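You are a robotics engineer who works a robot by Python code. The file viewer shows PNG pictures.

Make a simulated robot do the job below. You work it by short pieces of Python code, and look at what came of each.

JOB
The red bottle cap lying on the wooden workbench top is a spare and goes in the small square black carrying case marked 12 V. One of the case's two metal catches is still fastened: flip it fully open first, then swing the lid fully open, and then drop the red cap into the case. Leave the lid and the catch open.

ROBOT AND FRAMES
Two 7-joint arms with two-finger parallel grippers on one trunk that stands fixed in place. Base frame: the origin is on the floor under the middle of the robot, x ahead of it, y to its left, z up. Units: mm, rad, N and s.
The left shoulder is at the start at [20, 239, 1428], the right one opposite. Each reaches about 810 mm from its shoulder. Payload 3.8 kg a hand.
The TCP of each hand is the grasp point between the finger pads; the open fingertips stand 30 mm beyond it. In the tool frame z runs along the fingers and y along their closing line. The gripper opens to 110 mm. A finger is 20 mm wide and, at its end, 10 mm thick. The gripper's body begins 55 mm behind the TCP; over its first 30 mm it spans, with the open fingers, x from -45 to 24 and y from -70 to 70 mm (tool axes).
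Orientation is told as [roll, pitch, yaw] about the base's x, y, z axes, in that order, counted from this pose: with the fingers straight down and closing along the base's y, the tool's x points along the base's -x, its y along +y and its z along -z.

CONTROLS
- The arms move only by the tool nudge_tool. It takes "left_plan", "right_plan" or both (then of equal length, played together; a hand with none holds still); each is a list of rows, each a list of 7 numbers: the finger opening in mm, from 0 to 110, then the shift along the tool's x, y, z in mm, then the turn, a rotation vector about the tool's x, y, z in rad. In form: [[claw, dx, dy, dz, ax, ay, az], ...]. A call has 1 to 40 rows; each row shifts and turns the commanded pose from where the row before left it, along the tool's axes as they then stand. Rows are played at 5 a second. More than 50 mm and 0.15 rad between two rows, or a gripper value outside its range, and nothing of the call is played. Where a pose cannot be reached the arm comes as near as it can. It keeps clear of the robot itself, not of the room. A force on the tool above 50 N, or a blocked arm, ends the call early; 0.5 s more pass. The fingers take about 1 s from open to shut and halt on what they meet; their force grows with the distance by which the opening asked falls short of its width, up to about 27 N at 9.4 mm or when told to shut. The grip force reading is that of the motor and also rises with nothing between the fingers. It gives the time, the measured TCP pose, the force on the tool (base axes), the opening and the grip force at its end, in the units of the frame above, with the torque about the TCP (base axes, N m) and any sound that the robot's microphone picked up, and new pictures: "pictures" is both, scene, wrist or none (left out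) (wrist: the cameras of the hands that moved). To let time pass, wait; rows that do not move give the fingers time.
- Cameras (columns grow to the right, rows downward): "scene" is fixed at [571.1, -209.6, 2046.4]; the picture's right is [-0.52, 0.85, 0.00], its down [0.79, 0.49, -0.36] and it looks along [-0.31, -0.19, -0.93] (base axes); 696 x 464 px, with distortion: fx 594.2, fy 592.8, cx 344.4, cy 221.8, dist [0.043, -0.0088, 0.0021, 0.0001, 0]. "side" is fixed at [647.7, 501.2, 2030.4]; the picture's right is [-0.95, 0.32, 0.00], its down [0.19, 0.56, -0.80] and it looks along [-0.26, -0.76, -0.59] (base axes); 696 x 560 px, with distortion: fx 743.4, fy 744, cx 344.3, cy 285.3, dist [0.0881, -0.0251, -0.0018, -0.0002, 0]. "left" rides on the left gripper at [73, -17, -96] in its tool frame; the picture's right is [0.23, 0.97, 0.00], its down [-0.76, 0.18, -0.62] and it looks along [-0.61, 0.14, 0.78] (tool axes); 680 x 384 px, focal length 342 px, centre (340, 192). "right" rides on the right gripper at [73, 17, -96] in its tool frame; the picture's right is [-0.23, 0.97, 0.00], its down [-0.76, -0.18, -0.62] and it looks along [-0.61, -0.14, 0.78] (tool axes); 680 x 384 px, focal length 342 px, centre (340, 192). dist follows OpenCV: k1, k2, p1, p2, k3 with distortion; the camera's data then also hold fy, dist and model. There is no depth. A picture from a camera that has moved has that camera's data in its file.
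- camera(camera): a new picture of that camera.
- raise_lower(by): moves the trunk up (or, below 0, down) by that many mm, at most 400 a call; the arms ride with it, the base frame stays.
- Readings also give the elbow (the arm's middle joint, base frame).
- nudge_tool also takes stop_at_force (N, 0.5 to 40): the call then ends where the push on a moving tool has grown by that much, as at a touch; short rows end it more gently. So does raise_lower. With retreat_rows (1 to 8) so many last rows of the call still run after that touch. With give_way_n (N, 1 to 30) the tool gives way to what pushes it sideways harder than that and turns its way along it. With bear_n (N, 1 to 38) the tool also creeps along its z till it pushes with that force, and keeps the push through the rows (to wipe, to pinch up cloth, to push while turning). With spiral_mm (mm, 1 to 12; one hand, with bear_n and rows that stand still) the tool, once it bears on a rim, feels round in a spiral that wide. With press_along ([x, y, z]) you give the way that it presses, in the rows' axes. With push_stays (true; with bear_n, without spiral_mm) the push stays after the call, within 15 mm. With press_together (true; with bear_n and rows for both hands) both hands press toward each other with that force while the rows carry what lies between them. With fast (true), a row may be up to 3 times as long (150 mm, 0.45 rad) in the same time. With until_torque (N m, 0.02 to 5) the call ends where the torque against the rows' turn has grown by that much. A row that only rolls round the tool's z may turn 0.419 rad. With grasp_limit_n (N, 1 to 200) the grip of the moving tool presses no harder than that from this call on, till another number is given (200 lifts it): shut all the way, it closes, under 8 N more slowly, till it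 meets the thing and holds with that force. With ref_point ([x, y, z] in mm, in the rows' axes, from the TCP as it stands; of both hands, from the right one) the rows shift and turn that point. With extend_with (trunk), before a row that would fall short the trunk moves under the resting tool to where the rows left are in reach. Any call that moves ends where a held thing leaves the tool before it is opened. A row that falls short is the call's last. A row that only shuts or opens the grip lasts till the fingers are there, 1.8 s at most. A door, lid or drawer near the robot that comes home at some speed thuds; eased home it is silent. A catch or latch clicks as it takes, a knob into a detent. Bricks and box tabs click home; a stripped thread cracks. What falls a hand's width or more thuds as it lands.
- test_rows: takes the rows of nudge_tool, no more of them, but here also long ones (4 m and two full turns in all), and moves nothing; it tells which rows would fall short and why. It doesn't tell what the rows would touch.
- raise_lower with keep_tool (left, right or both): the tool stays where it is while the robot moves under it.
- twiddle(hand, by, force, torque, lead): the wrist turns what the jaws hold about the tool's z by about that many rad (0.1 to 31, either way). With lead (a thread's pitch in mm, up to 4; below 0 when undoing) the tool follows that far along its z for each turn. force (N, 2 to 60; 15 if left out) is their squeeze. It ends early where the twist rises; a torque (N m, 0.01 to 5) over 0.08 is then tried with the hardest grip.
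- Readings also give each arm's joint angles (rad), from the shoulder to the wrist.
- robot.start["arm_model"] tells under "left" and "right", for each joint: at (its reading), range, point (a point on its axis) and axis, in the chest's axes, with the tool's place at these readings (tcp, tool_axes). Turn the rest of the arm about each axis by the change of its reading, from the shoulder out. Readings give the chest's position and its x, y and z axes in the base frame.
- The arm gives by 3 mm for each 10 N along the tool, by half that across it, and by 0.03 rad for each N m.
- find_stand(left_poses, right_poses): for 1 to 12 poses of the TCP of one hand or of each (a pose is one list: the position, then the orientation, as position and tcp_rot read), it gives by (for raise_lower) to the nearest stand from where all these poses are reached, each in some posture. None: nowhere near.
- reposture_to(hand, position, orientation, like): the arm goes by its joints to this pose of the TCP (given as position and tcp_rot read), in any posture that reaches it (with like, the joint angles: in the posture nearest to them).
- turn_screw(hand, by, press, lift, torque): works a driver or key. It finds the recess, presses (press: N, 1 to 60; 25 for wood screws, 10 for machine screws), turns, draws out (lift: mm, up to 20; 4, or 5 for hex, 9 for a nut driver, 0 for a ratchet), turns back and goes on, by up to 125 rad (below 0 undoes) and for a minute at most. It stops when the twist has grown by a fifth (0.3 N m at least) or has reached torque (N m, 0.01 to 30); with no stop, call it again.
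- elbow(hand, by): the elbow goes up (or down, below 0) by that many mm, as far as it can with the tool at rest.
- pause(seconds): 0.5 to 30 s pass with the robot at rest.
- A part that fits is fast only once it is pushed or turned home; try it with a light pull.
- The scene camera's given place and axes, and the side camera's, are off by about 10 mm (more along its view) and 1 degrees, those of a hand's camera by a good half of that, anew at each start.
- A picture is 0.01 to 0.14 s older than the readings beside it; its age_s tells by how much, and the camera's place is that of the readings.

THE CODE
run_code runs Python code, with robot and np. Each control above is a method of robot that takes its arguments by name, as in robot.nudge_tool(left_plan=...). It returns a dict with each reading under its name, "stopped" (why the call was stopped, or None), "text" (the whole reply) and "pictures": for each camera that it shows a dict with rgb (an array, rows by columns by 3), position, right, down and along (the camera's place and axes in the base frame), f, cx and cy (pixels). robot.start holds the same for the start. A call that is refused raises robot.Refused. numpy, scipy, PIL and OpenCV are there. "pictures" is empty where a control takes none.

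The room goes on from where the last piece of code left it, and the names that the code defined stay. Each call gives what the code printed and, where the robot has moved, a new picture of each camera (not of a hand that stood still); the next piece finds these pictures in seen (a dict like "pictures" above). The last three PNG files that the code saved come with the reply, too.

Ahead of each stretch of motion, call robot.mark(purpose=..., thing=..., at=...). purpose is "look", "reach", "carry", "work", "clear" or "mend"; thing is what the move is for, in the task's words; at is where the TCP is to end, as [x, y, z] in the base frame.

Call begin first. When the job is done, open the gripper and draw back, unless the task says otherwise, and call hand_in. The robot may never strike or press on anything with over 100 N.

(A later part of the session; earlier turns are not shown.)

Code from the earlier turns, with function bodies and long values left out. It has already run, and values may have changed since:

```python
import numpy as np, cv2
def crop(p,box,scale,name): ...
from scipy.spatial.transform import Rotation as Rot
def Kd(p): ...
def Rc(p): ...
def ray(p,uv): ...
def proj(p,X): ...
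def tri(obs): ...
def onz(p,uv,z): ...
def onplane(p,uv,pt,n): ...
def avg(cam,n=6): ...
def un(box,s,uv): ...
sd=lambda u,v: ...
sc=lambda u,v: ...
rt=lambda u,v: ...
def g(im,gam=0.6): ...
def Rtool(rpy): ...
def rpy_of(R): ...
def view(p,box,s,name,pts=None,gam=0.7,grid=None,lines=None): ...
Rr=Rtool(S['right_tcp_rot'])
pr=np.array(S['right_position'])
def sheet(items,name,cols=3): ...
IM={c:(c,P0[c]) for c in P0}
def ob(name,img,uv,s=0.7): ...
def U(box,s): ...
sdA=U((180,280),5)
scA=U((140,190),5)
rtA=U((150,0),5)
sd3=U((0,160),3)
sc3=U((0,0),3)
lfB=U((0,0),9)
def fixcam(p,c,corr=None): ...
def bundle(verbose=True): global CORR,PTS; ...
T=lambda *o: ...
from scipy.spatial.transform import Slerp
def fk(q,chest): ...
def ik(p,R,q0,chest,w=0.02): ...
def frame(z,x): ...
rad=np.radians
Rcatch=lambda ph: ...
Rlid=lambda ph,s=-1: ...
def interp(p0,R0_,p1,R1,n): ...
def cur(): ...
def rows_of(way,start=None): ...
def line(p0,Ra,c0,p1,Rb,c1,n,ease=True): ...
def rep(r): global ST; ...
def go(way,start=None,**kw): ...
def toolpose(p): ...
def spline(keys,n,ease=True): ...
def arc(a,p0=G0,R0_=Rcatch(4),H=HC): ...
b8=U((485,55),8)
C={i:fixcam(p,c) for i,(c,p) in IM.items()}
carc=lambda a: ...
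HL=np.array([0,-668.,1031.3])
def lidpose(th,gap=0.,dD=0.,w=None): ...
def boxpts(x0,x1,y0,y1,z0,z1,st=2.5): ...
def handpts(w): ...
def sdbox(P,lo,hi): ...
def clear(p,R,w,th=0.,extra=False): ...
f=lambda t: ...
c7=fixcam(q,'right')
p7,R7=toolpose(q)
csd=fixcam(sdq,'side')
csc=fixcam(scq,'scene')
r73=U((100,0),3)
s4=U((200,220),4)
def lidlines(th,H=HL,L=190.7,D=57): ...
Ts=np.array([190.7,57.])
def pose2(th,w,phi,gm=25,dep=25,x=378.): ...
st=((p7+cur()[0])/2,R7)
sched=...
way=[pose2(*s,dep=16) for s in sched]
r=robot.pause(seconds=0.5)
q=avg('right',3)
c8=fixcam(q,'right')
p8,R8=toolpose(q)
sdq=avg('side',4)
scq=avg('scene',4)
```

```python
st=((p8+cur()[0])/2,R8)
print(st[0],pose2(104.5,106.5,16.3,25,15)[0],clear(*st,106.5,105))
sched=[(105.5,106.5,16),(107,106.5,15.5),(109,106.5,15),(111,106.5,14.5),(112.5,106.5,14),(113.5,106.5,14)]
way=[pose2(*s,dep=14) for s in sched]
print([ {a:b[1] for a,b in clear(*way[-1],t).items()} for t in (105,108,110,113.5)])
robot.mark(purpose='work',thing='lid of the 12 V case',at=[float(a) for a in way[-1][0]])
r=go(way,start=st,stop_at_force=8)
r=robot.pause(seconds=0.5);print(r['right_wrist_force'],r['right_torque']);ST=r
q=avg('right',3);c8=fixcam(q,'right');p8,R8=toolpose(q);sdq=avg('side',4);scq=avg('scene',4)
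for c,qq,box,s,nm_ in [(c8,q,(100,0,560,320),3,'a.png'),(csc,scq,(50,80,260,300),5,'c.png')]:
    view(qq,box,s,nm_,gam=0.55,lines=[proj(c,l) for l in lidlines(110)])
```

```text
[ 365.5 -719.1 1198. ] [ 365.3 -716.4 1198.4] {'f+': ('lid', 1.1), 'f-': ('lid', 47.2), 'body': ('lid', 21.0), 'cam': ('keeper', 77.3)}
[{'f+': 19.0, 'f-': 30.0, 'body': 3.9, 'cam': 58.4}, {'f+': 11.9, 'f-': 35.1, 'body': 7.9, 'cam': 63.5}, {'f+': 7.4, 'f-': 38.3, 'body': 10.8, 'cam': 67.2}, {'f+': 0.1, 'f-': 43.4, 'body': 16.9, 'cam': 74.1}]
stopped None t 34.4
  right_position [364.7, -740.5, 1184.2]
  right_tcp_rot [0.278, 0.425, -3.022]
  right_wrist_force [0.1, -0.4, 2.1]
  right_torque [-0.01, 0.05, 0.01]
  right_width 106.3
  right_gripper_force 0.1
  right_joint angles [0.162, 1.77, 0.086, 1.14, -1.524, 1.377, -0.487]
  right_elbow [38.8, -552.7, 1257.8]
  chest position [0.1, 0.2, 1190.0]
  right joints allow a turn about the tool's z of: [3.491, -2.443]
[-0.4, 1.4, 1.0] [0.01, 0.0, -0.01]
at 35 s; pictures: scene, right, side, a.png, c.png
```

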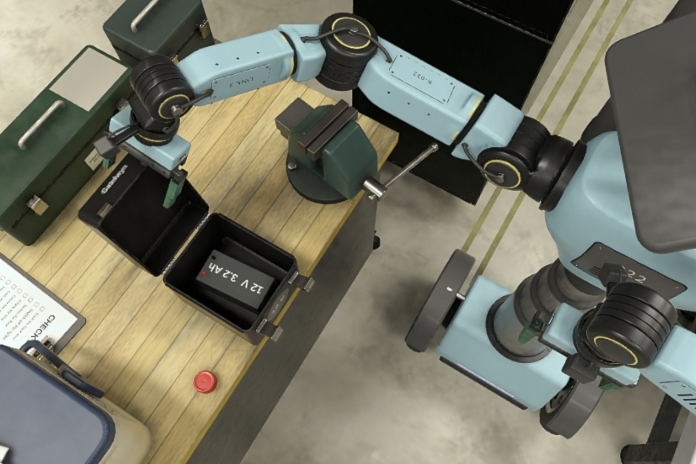

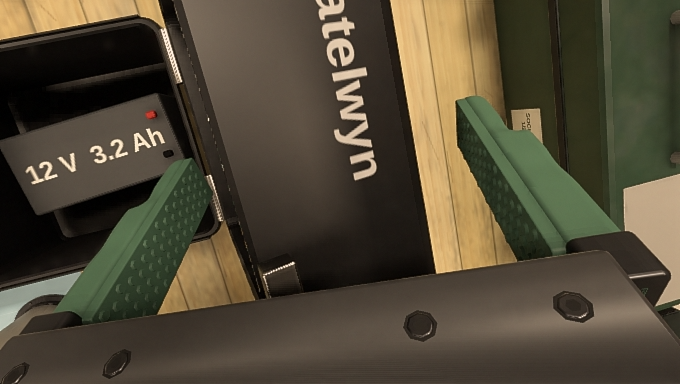

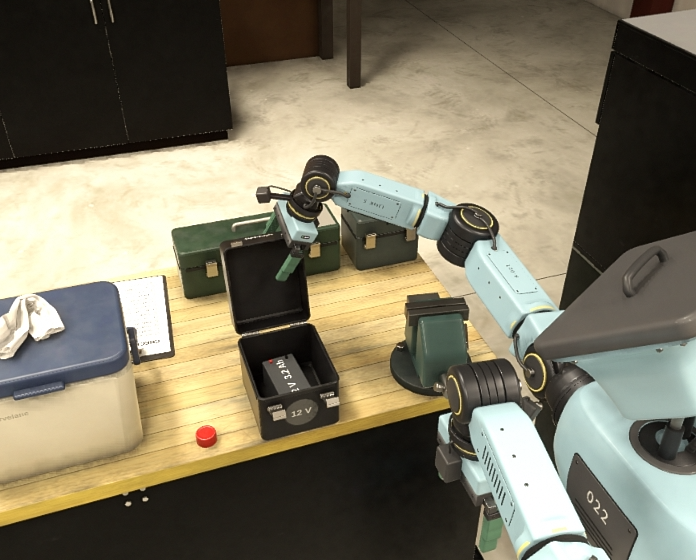

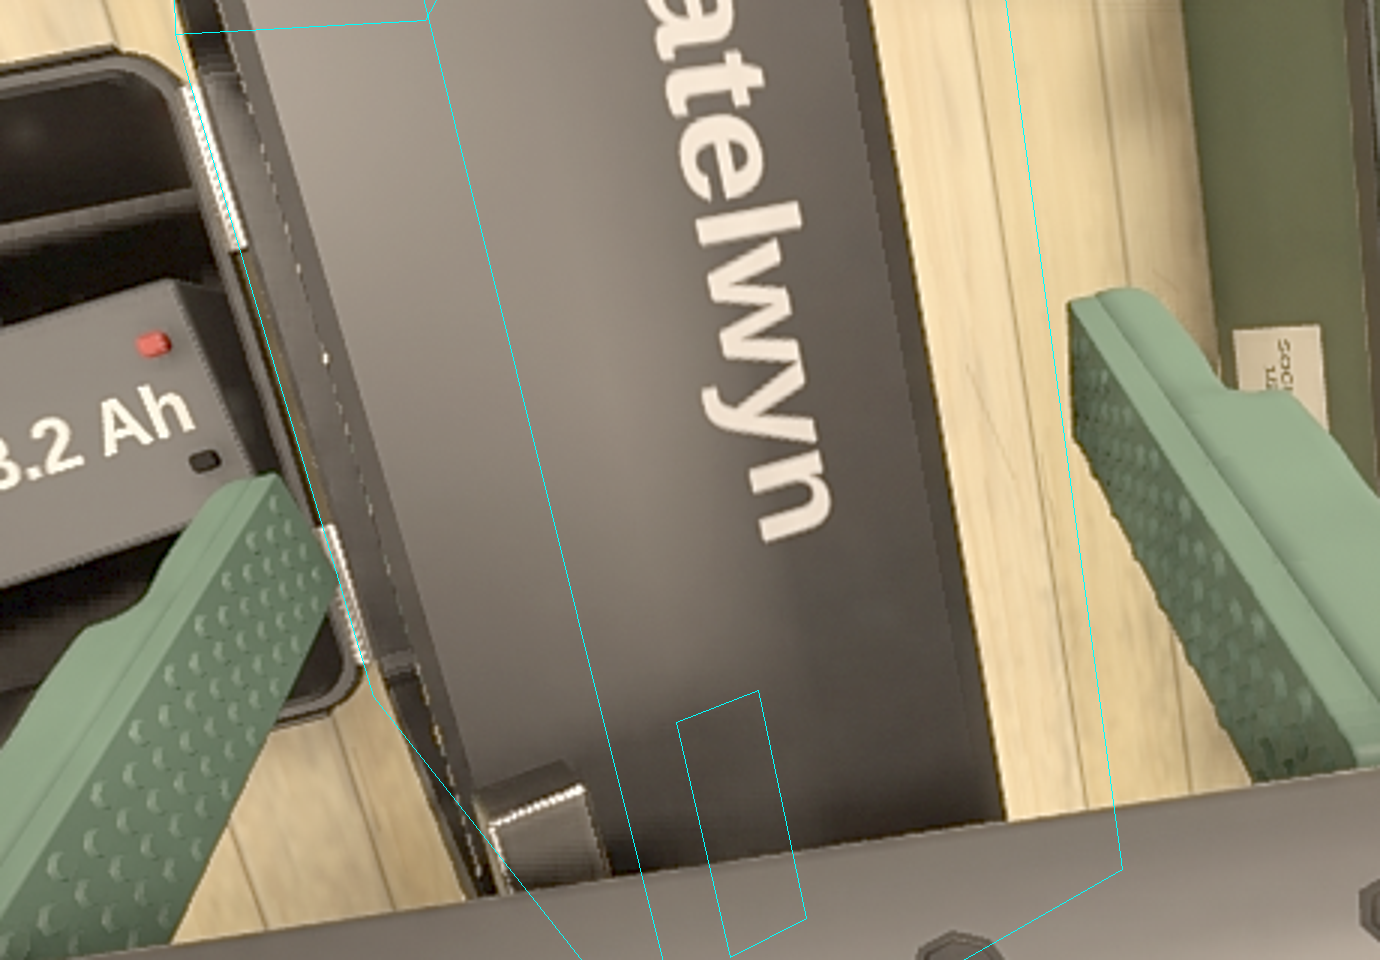

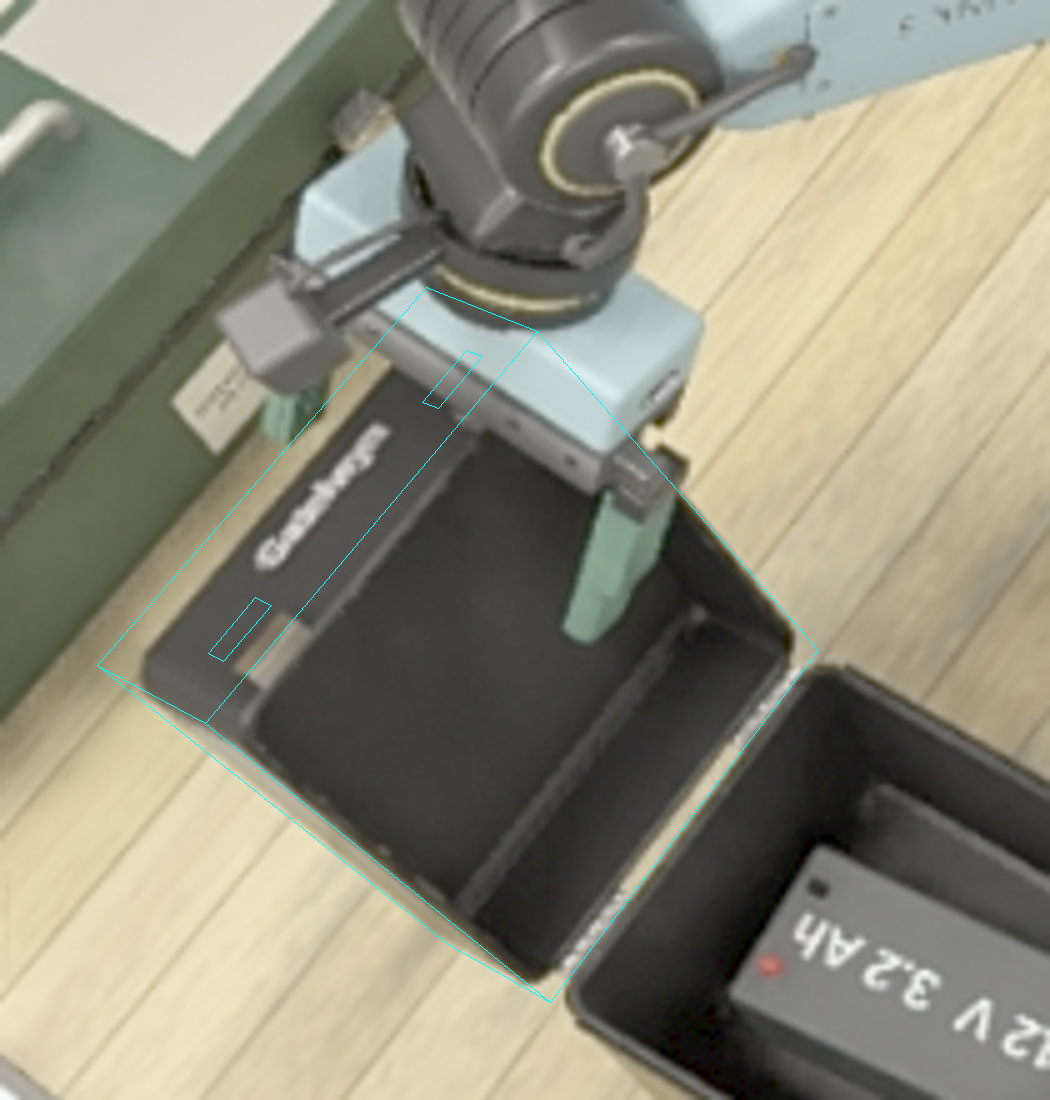

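```python
view(q,(0,0,260,300),4,'a.png',gam=0.5)
view(scq,(155,200,325,355),7,'b.png',gam=0.5)
view(sdq,(230,310,350,445),8,'c.png',gam=0.5)
cap=PTS['cap']
for uv in [(668,310),(190,500),(560,200),(340,612)]: X=onz(C['r3'],b8(*uv),cap[2]);print(X,np.linalg.norm((X-cap)[:2]))
for z in (915,917,919,921):
    print(z,[round(float(np.linalg.norm((onz(C['r3'],b8(*uv),z)-cap)[:2])),1) for uv in [(95,370),(150,230),(260,130),(400,88)]])
```

```text
[ 597.4 -515.5  936.8] 17.804915256422277
[ 561.6 -524.6  936.8] 19.429705577351456
[ 587.3 -503.6  936.8] 19.400591324358636
[ 575.3 -539.2  936.8] 18.112478999551666
915 [19.9, 19.4, 19.6, 19.4]
917 [20.6, 20.7, 20.9, 20.3]
919 [21.3, 22.0, 22.3, 21.3]
921 [22.1, 23.3, 23.6, 22.3]
at 35 s; pictures: a.png, b.png, c.png
```

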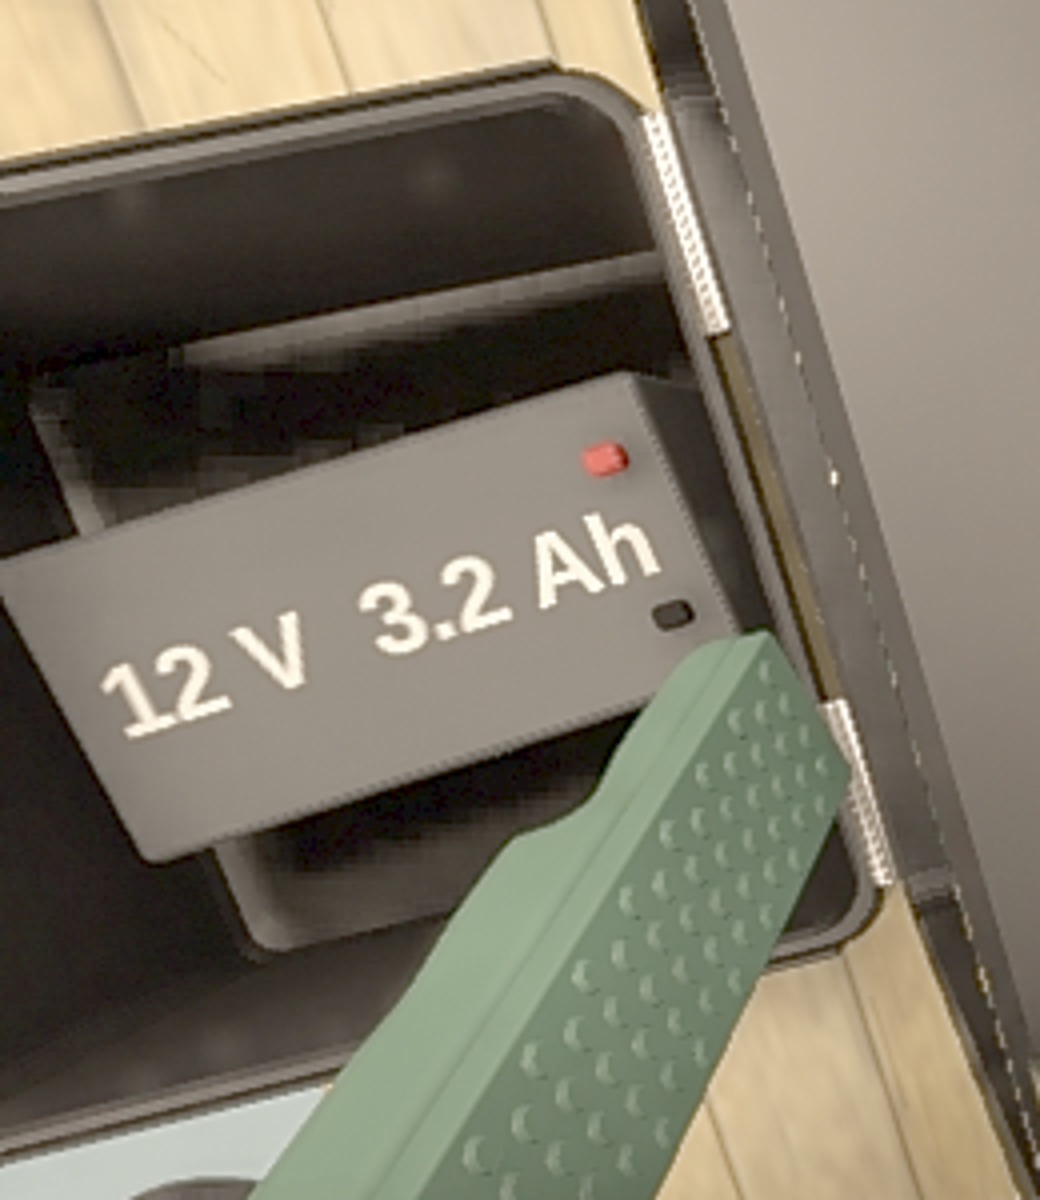

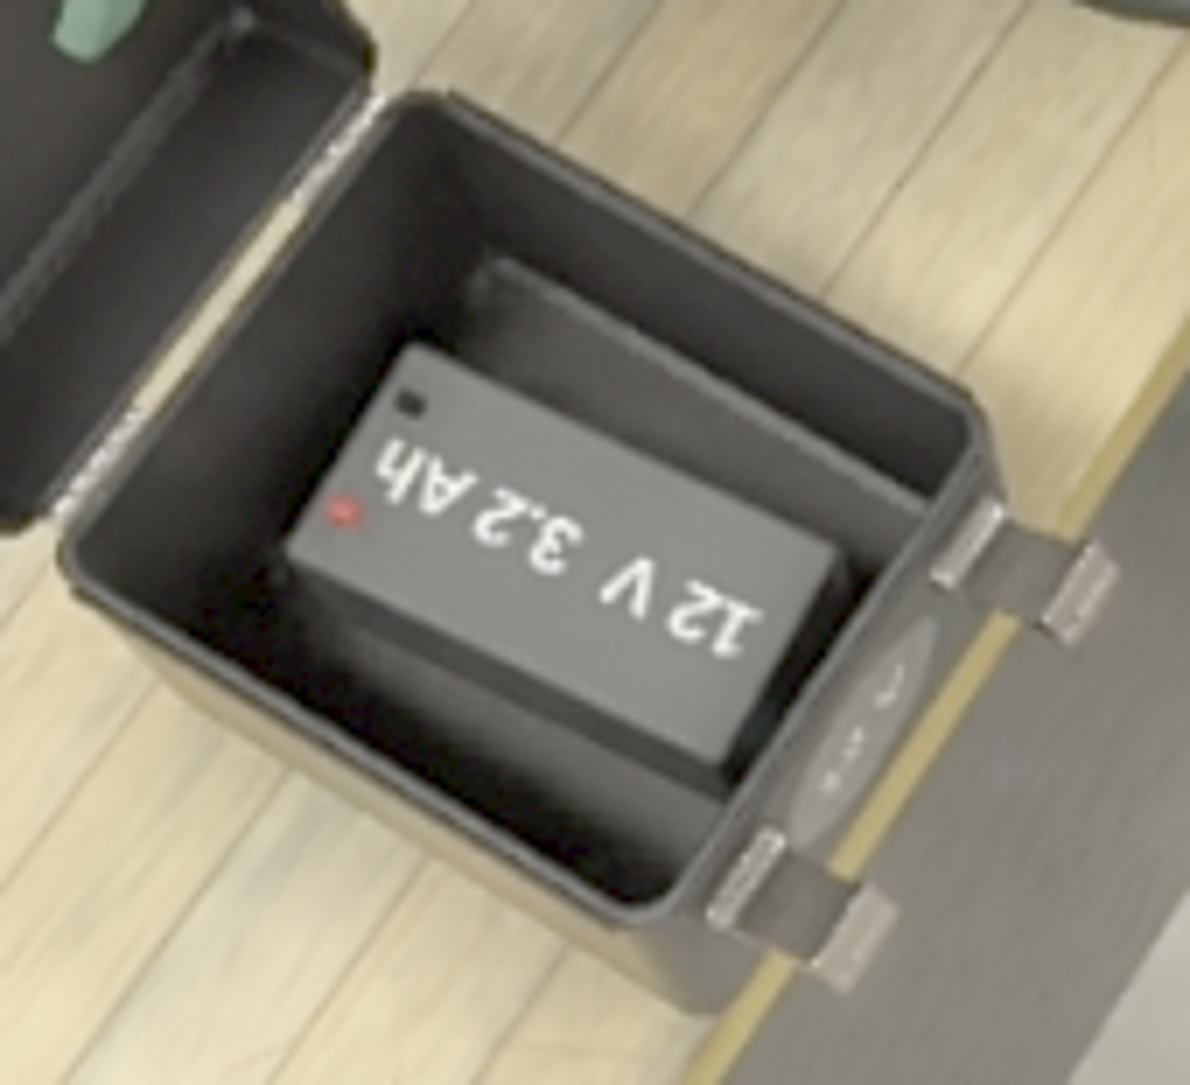

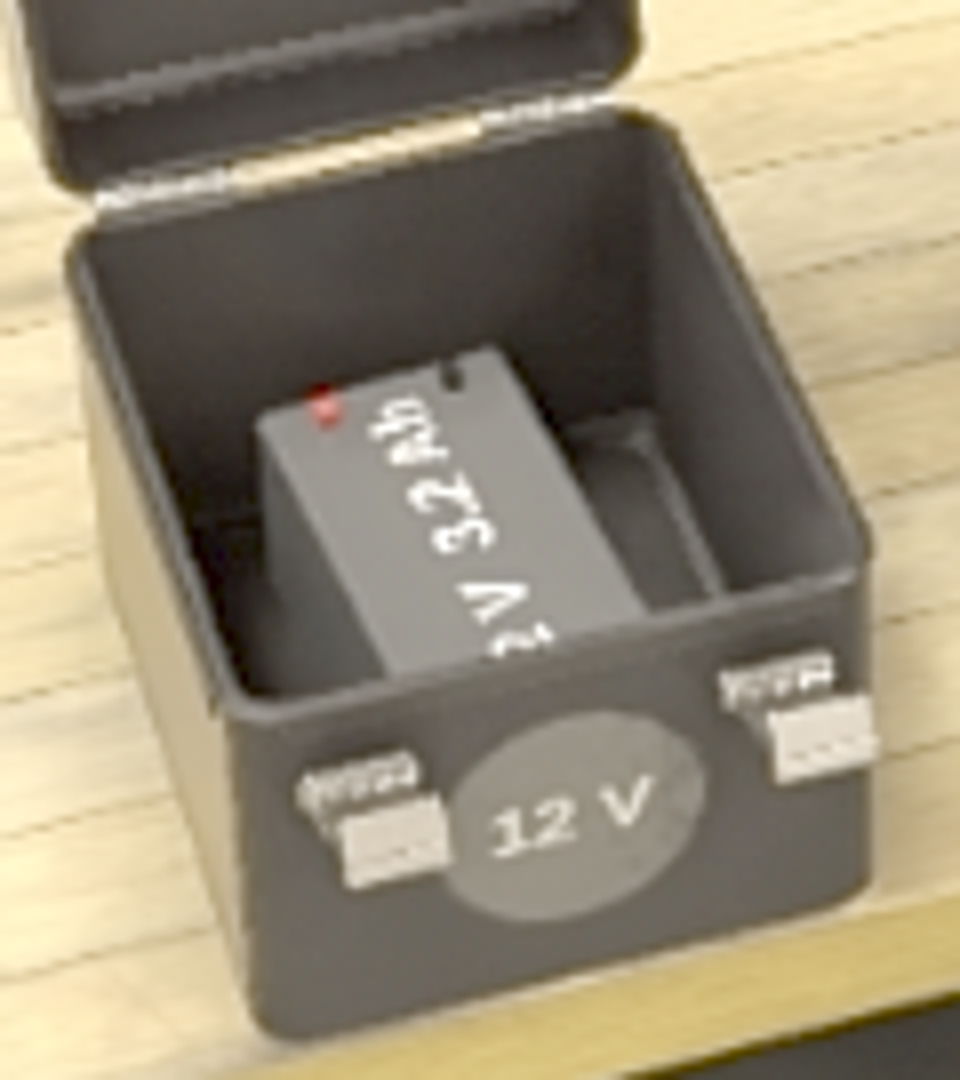

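```python
w4=U((0,0),4);s7=U((155,200),7);d8=U((230,310),8)
b1=tri([(c8,w4(627,370)),(csc,s7(285,548)),(csd,d8(255,418))]);b2=tri([(csc,s7(415,341)),(csd,d8(497,345))]);b3=tri([(c8,w4(152,866)),(csc,s7(840,548))])
print(b1,b2,b3,onz(csc,s7(718,765),b1[0][2]))
zr=1031
print('inner rim +x',onz(c8,w4(100,187),zr),onz(c8,w4(500,100),zr),onz(csc,s7(350,745),zr),'-x',onz(c8,w4(100,1112),zr),onz(csc,s7(700,250),zr))
print('inner rim front',onz(csc,s7(830,640),zr),'back',onz(csc,s7(240,320),zr))
print('floor',tri([(csc,s7(495,262)),(csd,d8(648,412))]))
print('cap',tri([(C['r3'],b8(436,422)),(C['scene'],scA(322,957)),(C['side'],sdA(131,762)),(C['left'],lfB(445,835)),(C['right'],rtA(960,745))]))
```

```text
(array([ 439.4, -635.1,  981.2]), [1.0, 0.9, 1.3]) (array([ 373.9, -640.9,  982. ]), [0.3, 0.3]) (array([ 360.7, -509.6,  979.9]), [1.2, 1.2]) [ 427.8 -503.4  981.2]
inner rim +x [ 474.4 -579.8 1031. ] [ 476.7 -644.4 1031. ] [ 477.8 -571.6 1031. ] -x [ 322.4 -521.3 1031. ] [ 323.4 -573.  1031. ]
inner rim front [ 393.3 -484.5 1031. ] back [ 401.5 -664.  1031. ]
floor (array([ 331.6, -654.8,  933.2]), [1.5, 1.5])
cap (array([ 580.8, -522. ,  937.3]), [0.5, 1.1, 0.4, 0.9, 0.6])
at 35 s; pictures: none, as the robot has not moved
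```

```python
tl=rad(17);RC=frame([np.sin(tl),0,-np.cos(tl)],[1,0,0])
tipC=np.array([580.8+8*np.tan(tl),-522,922.5]);GC=tipC-30*RC[:,2]
st=((p8+cur()[0])/2,R8);p,R=st
Rm=lambda t:Slerp([0,1],Rot.from_matrix([R,RC]))(t).as_matrix()
keys=[(p,R,106),(p+[-8,8,38],R,106),([358,-712,1266],R,102),([385,-630,1266],Rm(.15),90),([490,-545,1160],Rm(.7),72),(GC-95*RC[:,2]+[8,0,0],RC,66),(GC-40*RC[:,2],RC,66)]
wayC=spline(keys,24)
for k in wayC+[(GC,RC,66)]: print(k[0],round(k[2]),clear(*k,105.5))
off=np.array([580.8,-522,926])-GC
DP=np.array([454,-545,975])-off
print('drop',DP,clear(DP,RC,52,105.5))
keysD=[(GC,RC,0),(GC+[-6,0,70],RC,0),(GC+[-45,-6,140],RC,0),([DP[0]+12,DP[1]+3,GC[2]+140],RC,0),(DP+[0,0,70],RC,0),(DP,RC,0)]
wayD=spline(keysD,14)
print(robot.test_rows(right_plan=rows_of(wayC+[(GC,RC,66)]+wayD,st))['text'])
print(np.abs(np.array(rows_of(wayC,st))[:,1:]).max(0))
```

```text
[ 361.2 -739.  1193.6] 106 {'f+': ('lid', 17.7), 'f-': ('lid', 31.0), 'body': ('lid', 15.2), 'cam': ('keeper', 68.0)}
[ 357.9 -736.3 1206.9] 106 {'f+': ('lid', 18.2), 'f-': ('lid', 32.9), 'body': ('lid', 28.5), 'cam': ('keeper', 80.6)}
[ 356.4 -732.1 1222.6] 106 {'f+': ('lid', 18.1), 'f-': ('lid', 36.1), 'body': ('lid', 44.0), 'cam': ('keeper', 96.6)}
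[ 356.7 -725.6 1244.8] 105 {'f+': ('lid', 29.2), 'f-': ('lid', 36.4), 'body': ('lid', 64.6), 'cam': ('keeper', 119.5)}
[ 357.6 -715.8 1264.3] 103 {'f+': ('lid', 44.7), 'f-': ('lid', 45.3), 'body': ('lid', 84.0), 'cam': ('keeper', 140.8)}
[ 360.1 -700.1 1266. ] 100 {'f+': ('keeper', 37.7), 'f-': ('lid', 60.2), 'body': ('lid', 88.6), 'cam': ('keeper', 146.5)}
[ 367.1 -674.4 1266. ] 97 {'f+': ('keeper', 27.8), 'f-': ('lid', 84.3), 'body': ('lid', 93.0), 'cam': ('keeper', 153.0)}
[ 377.3 -645.9 1266. ] 93 {'f+': ('lid', 34.3), 'f-': ('lid', 111.2), 'body': ('keeper', 96.6), 'cam': ('lid', 162.0)}
[ 388.6 -624.3 1265.5] 89 {'f+': ('lid', 46.5), 'f-': ('lid', 131.5), 'body': ('keeper', 99.4), 'cam': ('lid', 168.8)}
[ 403.  -606.4 1258.2] 86 {'f+': ('lid', 59.1), 'f-': ('lid', 148.0), 'body': ('keeper', 99.5), 'cam': ('keeper', 168.6)}
[ 420.5 -589.6 1243.3] 82 {'f+': ('lid', 73.4), 'f-': ('lid', 163.5), 'body': ('keeper', 97.8), 'cam': ('keeper', 164.0)}
[ 439.8 -574.5 1223. ] 79 {'f+': ('lid', 87.8), 'f-': ('case', 157.9), 'body': ('lid', 94.9), 'cam': ('lid', 157.8)}
[ 459.4 -561.5 1199.8] 76 {'f+': ('lid', 92.5), 'f-': ('case', 132.9), 'body': ('lid', 95.8), 'cam': ('lid', 151.3)}
[ 477.7 -551.1 1176.4] 73 {'f+': ('lid', 96.5), 'f-': ('case', 109.7), 'body': ('lid', 100.2), 'cam': ('lid', 148.5)}
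[ 493.5 -543.4 1155.2] 72 {'f+': ('case', 96.1), 'f-': ('case', 90.3), 'body': ('lid', 103.8), 'cam': ('lid', 150.0)}
[ 508.8 -536.7 1133.9] 70 {'f+': ('case', 78.5), 'f-': ('case', 74.2), 'body': ('lid', 101.9), 'cam': ('tub', 127.5)}
[ 523.4 -530.9 1111.8] 68 {'f+': ('case', 66.0), 'f-': ('case', 63.4), 'body': ('lid', 99.3), 'cam': ('tub', 101.7)}
[ 536.1 -526.4 1089.7] 67 {'f+': ('case', 61.6), 'f-': ('case', 60.6), 'body': ('case', 95.8), 'cam': ('tub', 78.3)}
[ 546.1 -523.4 1068.5] 66 {'f+': ('case', 63.6), 'f-': ('case', 63.0), 'body': ('case', 75.9), 'cam': ('tub', 60.4)}
[ 553.  -522.1 1048.7] 66 {'f+': ('case', 63.1), 'f-': ('case', 63.0), 'body': ('case', 58.2), 'cam': ('tub', 51.0)}
[ 557.2 -522.  1030.7] 66 {'f+': ('case', 61.7), 'f-': ('case', 61.7), 'body': ('case', 42.7), 'cam': ('tub', 46.6)}
[ 560.1 -522.  1014.3] 66 {'f+': ('case', 59.7), 'f-': ('case', 59.7), 'body': ('case', 30.3), 'cam': ('tub', 43.7)}
[ 561.9 -522.  1000.4] 66 {'f+': ('bench', 50.8), 'f-': ('bench', 50.8), 'body': ('case', 23.5), 'cam': ('tub', 41.9)}
[ 562.8 -522.   989.4] 66 {'f+': ('bench', 39.8), 'f-': ('bench', 39.8), 'body': ('case', 20.7), 'cam': ('tub', 41.0)}
[ 574.5 -522.   951.2] 66 {'f+': ('bench', 1.6), 'f-': ('bench', 1.6), 'body': ('case', 1.7), 'cam': ('tub', 29.3)}
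drop [ 447.7 -545.  1000.2] {'f+': ('case', 10.0), 'f-': ('case', 10.0), 'body': ('case', 8.6), 'cam': ('case', 61.8)}
every row is in reach
[12.1 27.7 27.1  0.   0.   0. ]
at 35 s; pictures: scene, side
```

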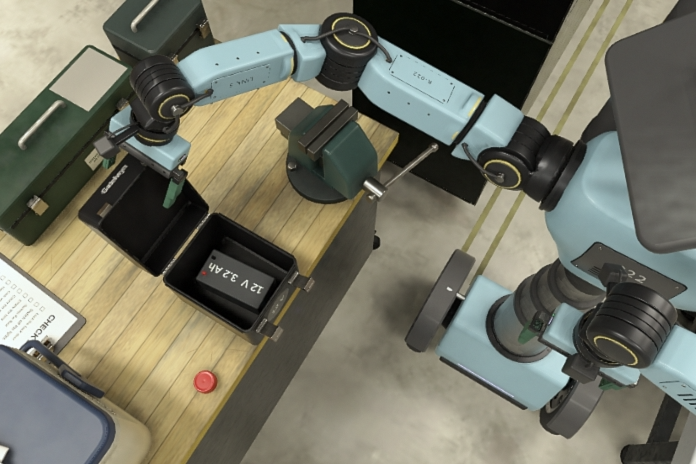

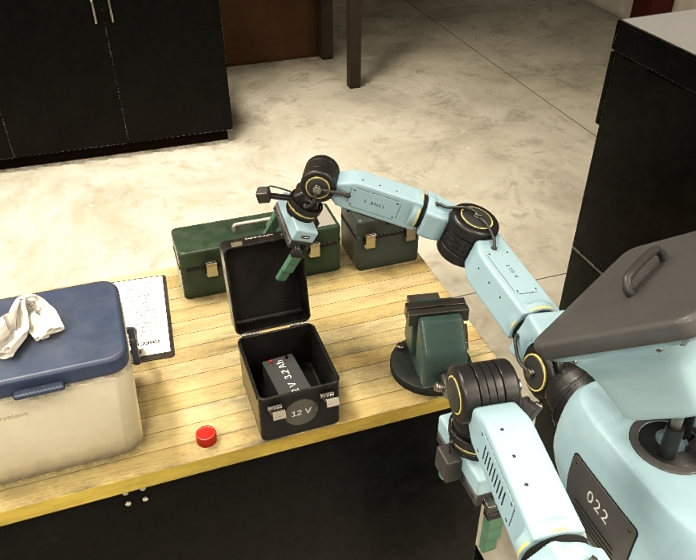

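```python
tl=rad(14);RC=frame([np.sin(tl),0,-np.cos(tl)],[1,0,0])
tipC=np.array([580.8+8*np.tan(tl),-522,923.]);GC=tipC-30*RC[:,2]
Rm=lambda t:Slerp([0,1],Rot.from_matrix([R,RC]))(t).as_matrix()
keys=[(p,R,106),(p+[-8,8,38],R,106),([358,-712,1264],R,102),([385,-630,1262],Rm(.15),90),([490,-545,1150],Rm(.7),72),(GC-95*RC[:,2]+[4,0,0],RC,66),(GC-36*RC[:,2],RC,66)]
wayC=spline(keys,21)
print(min(min(v[1] for v in clear(*k,105.5).values()) for k in wayC),clear(GC,RC,66,105.5))
t=robot.test_rows(right_plan=rows_of(wayC+[(GC,RC,66)],st))['text'];print(t)
if t.startswith('every'):
    robot.mark(purpose='reach',thing='red bottle cap',at=[float(a) for a in GC])
    r=go(wayC,start=st)
    q=avg('right',3);c9=fixcam(q,'right');p9,R9=toolpose(q)
    ring=[cap+[19*np.cos(a),19*np.sin(a),0] for a in np.linspace(0,2*np.pi,25)]
    view(q,(200,40,480,280),4,'a.png',pts=proj(c9,[cap]),lines=[proj(c9,ring)])
    print(p9,wayC[-1][0])
```

```text
17.0 {'f+': ('bench', 2.6), 'f-': ('bench', 2.6), 'body': ('case', 8.5), 'cam': ('tub', 22.8)}
right hand would fall short: row 22 (row 22: joint 1, 2 at its end (1 is at the shoulder); short by 7.0 mm and 0.0 rad; another posture of the arm reaches the last pose; with extend_with the robot looks for a place from which the rows are in reach)
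at 35 s; pictures: scene, side
```

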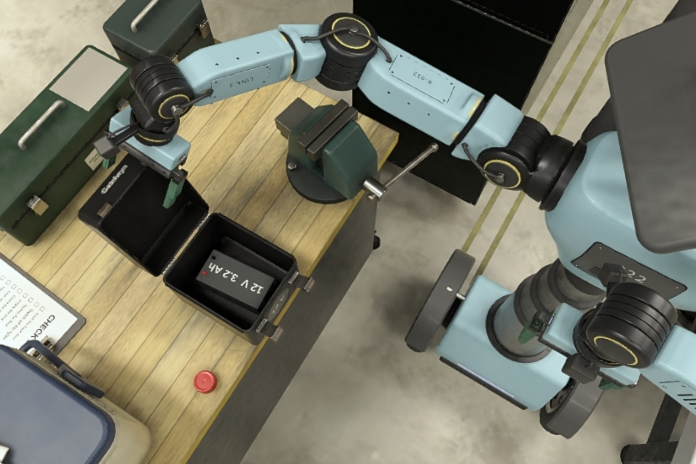

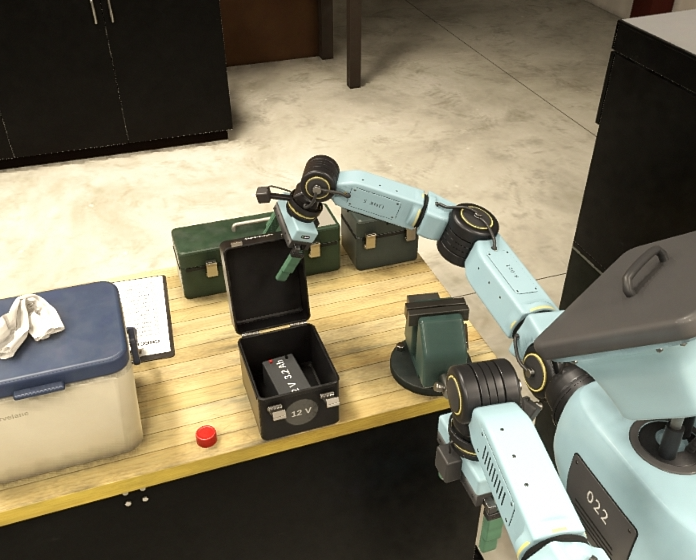

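```python
for a,b in [((922,133),(770,572)),((918,75),(763,530)),((904,55),(697,495)),((907,113),(705,540))]:
    X,e=tri([(C['side'],sd3(*a)),(C['scene'],sc3(*b))]);print(Rr.T@(X-pr),e)
for deg in (16,17,18):
    tl=rad(deg);RC=frame([np.sin(tl),0,-np.cos(tl)],[1,0,0]);tipC=np.array([580.8+8*np.tan(tl),-522,923.]);GC=tipC-30*RC[:,2]
    W=GC+boxpts(-50,-20,-25,25,-110,-55)@RC.T
    print(deg,sdbox(W,[321,-668,917],[481,-477,1031]).min(),robot.test_rows(right_plan=rows_of(wayC[:-3]+[(GC-36*RC[:,2],RC,66),(GC,RC,66)],st))['text'])
```

```text
[-43.7  13.9 -61.1] [0.5, 0.5]
[-44.1  16.3 -96.7] [1.8, 1.8]
[-43.  -14.1 -92. ] [1.6, 1.6]
[-43.3 -17.1 -55.7] [0.1, 0.1]
16 18.378200010916817 every row is in reach
17 16.216086558337594 every row is in reach
18 14.028473441305547 every row is in reach
at 35 s; pictures: scene, side
```

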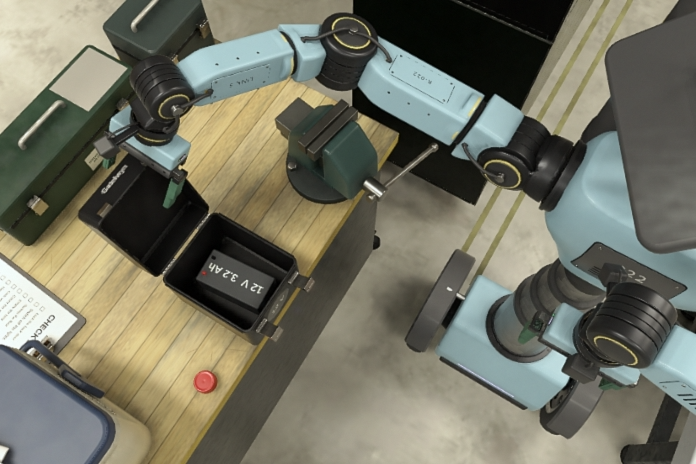

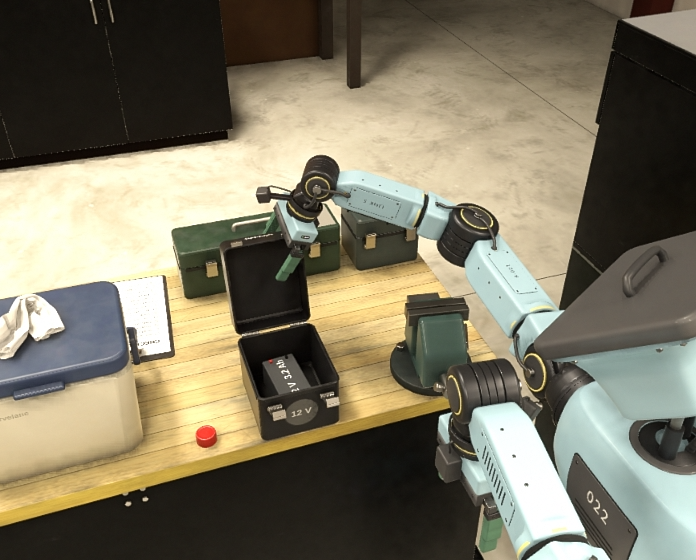

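```python
tl=rad(18);RC=frame([np.sin(tl),0,-np.cos(tl)],[1,0,0])
tipC=np.array([580.8+8*np.tan(tl),-522,923.]);GC=tipC-30*RC[:,2]
Rm=lambda t:Slerp([0,1],Rot.from_matrix([R,RC]))(t).as_matrix()
keys=[(p,R,106),(p+[-8,8,38],R,106),([358,-712,1264],R,102),([385,-630,1262],Rm(.15),90),([490,-545,1150],Rm(.7),72),(GC-95*RC[:,2]+[8,0,0],RC,66),(GC-36*RC[:,2],RC,66)]
wayC=spline(keys,21)
t=robot.test_rows(right_plan=rows_of(wayC+[(GC,RC,66)],st))['text'];print(t)
if t.startswith('every'):
    robot.mark(purpose='reach',thing='red bottle cap',at=[float(a) for a in GC])
    r=go(wayC,start=st)
    q=avg('right',3);c9=fixcam(q,'right');p9,R9=toolpose(q)
    ring=[cap+[19*np.cos(a),19*np.sin(a),0] for a in np.linspace(0,2*np.pi,25)]
    view(q,(200,40,480,280),4,'a.png',pts=proj(c9,[cap]),lines=[proj(c9,ring)])
    print(p9,wayC[-1][0])
```

```text
every row is in reach
stopped None t 39.4
  right_position [563.8, -523.6, 985.7]
  right_tcp_rot [-0.001, 0.318, 3.139]
  right_wrist_force [0.2, 0.6, 0.2]
  right_torque [0.03, 0.03, -0.01]
  right_width 66.7
  right_gripper_force 0.0
  right_joint angles [-1.098, 2.271, 0.524, 1.079, -0.909, 0.855, -0.101]
  right_elbow [223.1, -476.7, 1266.1]
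  chest position [0.2, 0.1, 1190.1]
  right joints allow a turn about the tool's z of: [3.491, -2.967]
[ 563.8 -523.5  984.2] [ 563.  -522.   985.8]
at 39 s; pictures: scene, right, side, a.png
```

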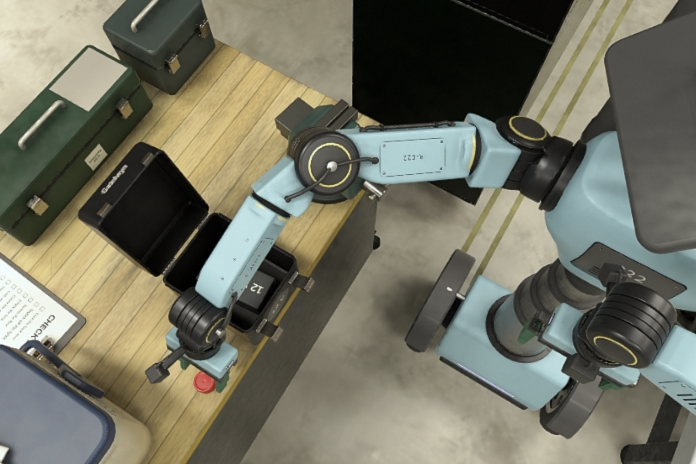

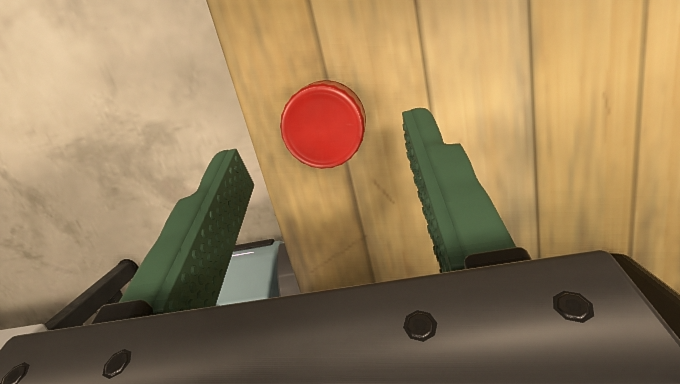

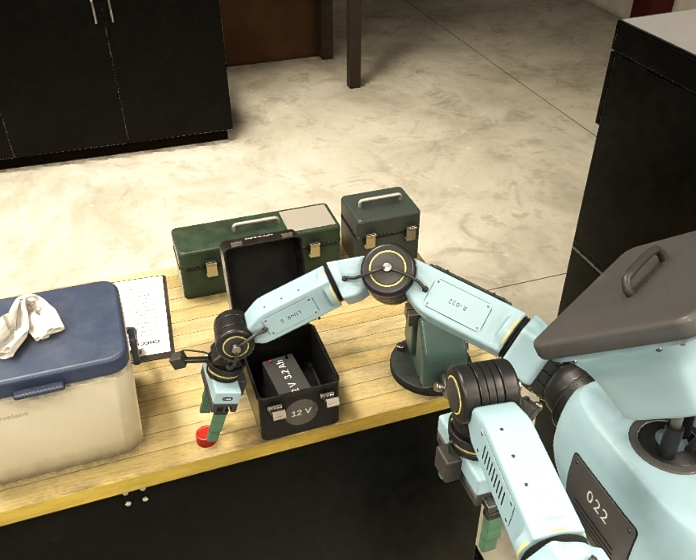

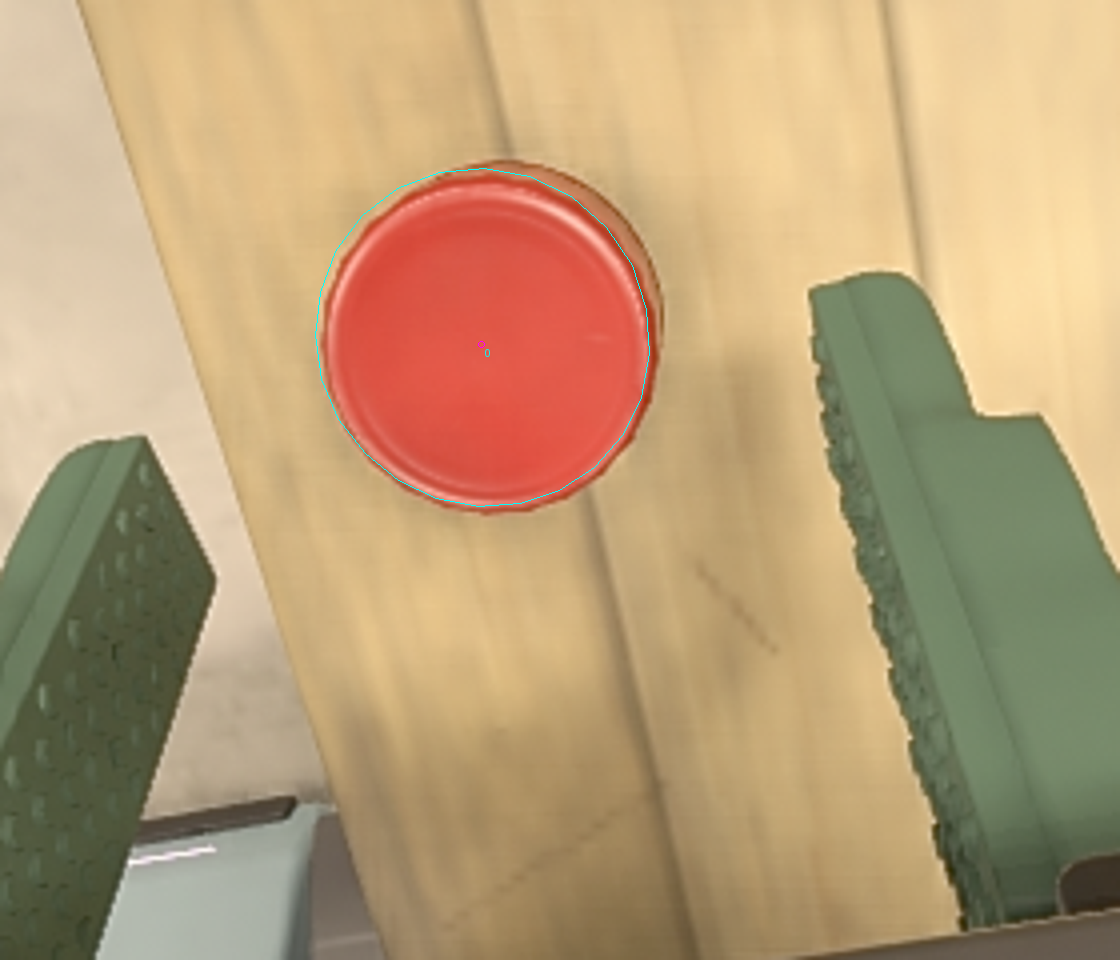

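```python
cp=onz(c9,un((200,40),4,(489,346)),cap[2]);print(cp)
G=np.array([cp[0]+8*np.tan(tl),cp[1],923.])-30*RC[:,2]
way=line(p9,R9,66,G,RC,56,4)
robot.mark(purpose='reach',thing='red bottle cap',at=[float(a) for a in G])
r=go(way+[(G,RC,0)],start=(p9,R9),grasp_limit_n=12)
q=avg('right',3);c10=fixcam(q,'right');p10,R10=toolpose(q);print(p10,G)
view(q,(200,40,480,280),4,'a.png')
```

```text
[ 580.5 -522.7  936.8]
stopped None t 41.7
  right_position [574.9, -523.1, 952.5]
  right_tcp_rot [0.002, 0.312, 3.139]
  right_wrist_force [0.2, 0.2, 0.1]
  right_torque [-0.02, 0.02, -0.01]
  right_width 39.2
  right_gripper_force 7.3
  right_joint angles [-1.161, 2.402, 0.318, 0.99, -0.585, 0.747, -0.26]
  right_elbow [255.4, -446.9, 1262.3]
  chest position [1.1, -1.1, 1189.9]
  right joints allow a turn about the tool's z of: [3.491, -2.618]
[ 573.8 -522.4  950.8] [ 573.8 -522.7  951.5]
at 42 s; pictures: scene, right, side, a.png
```

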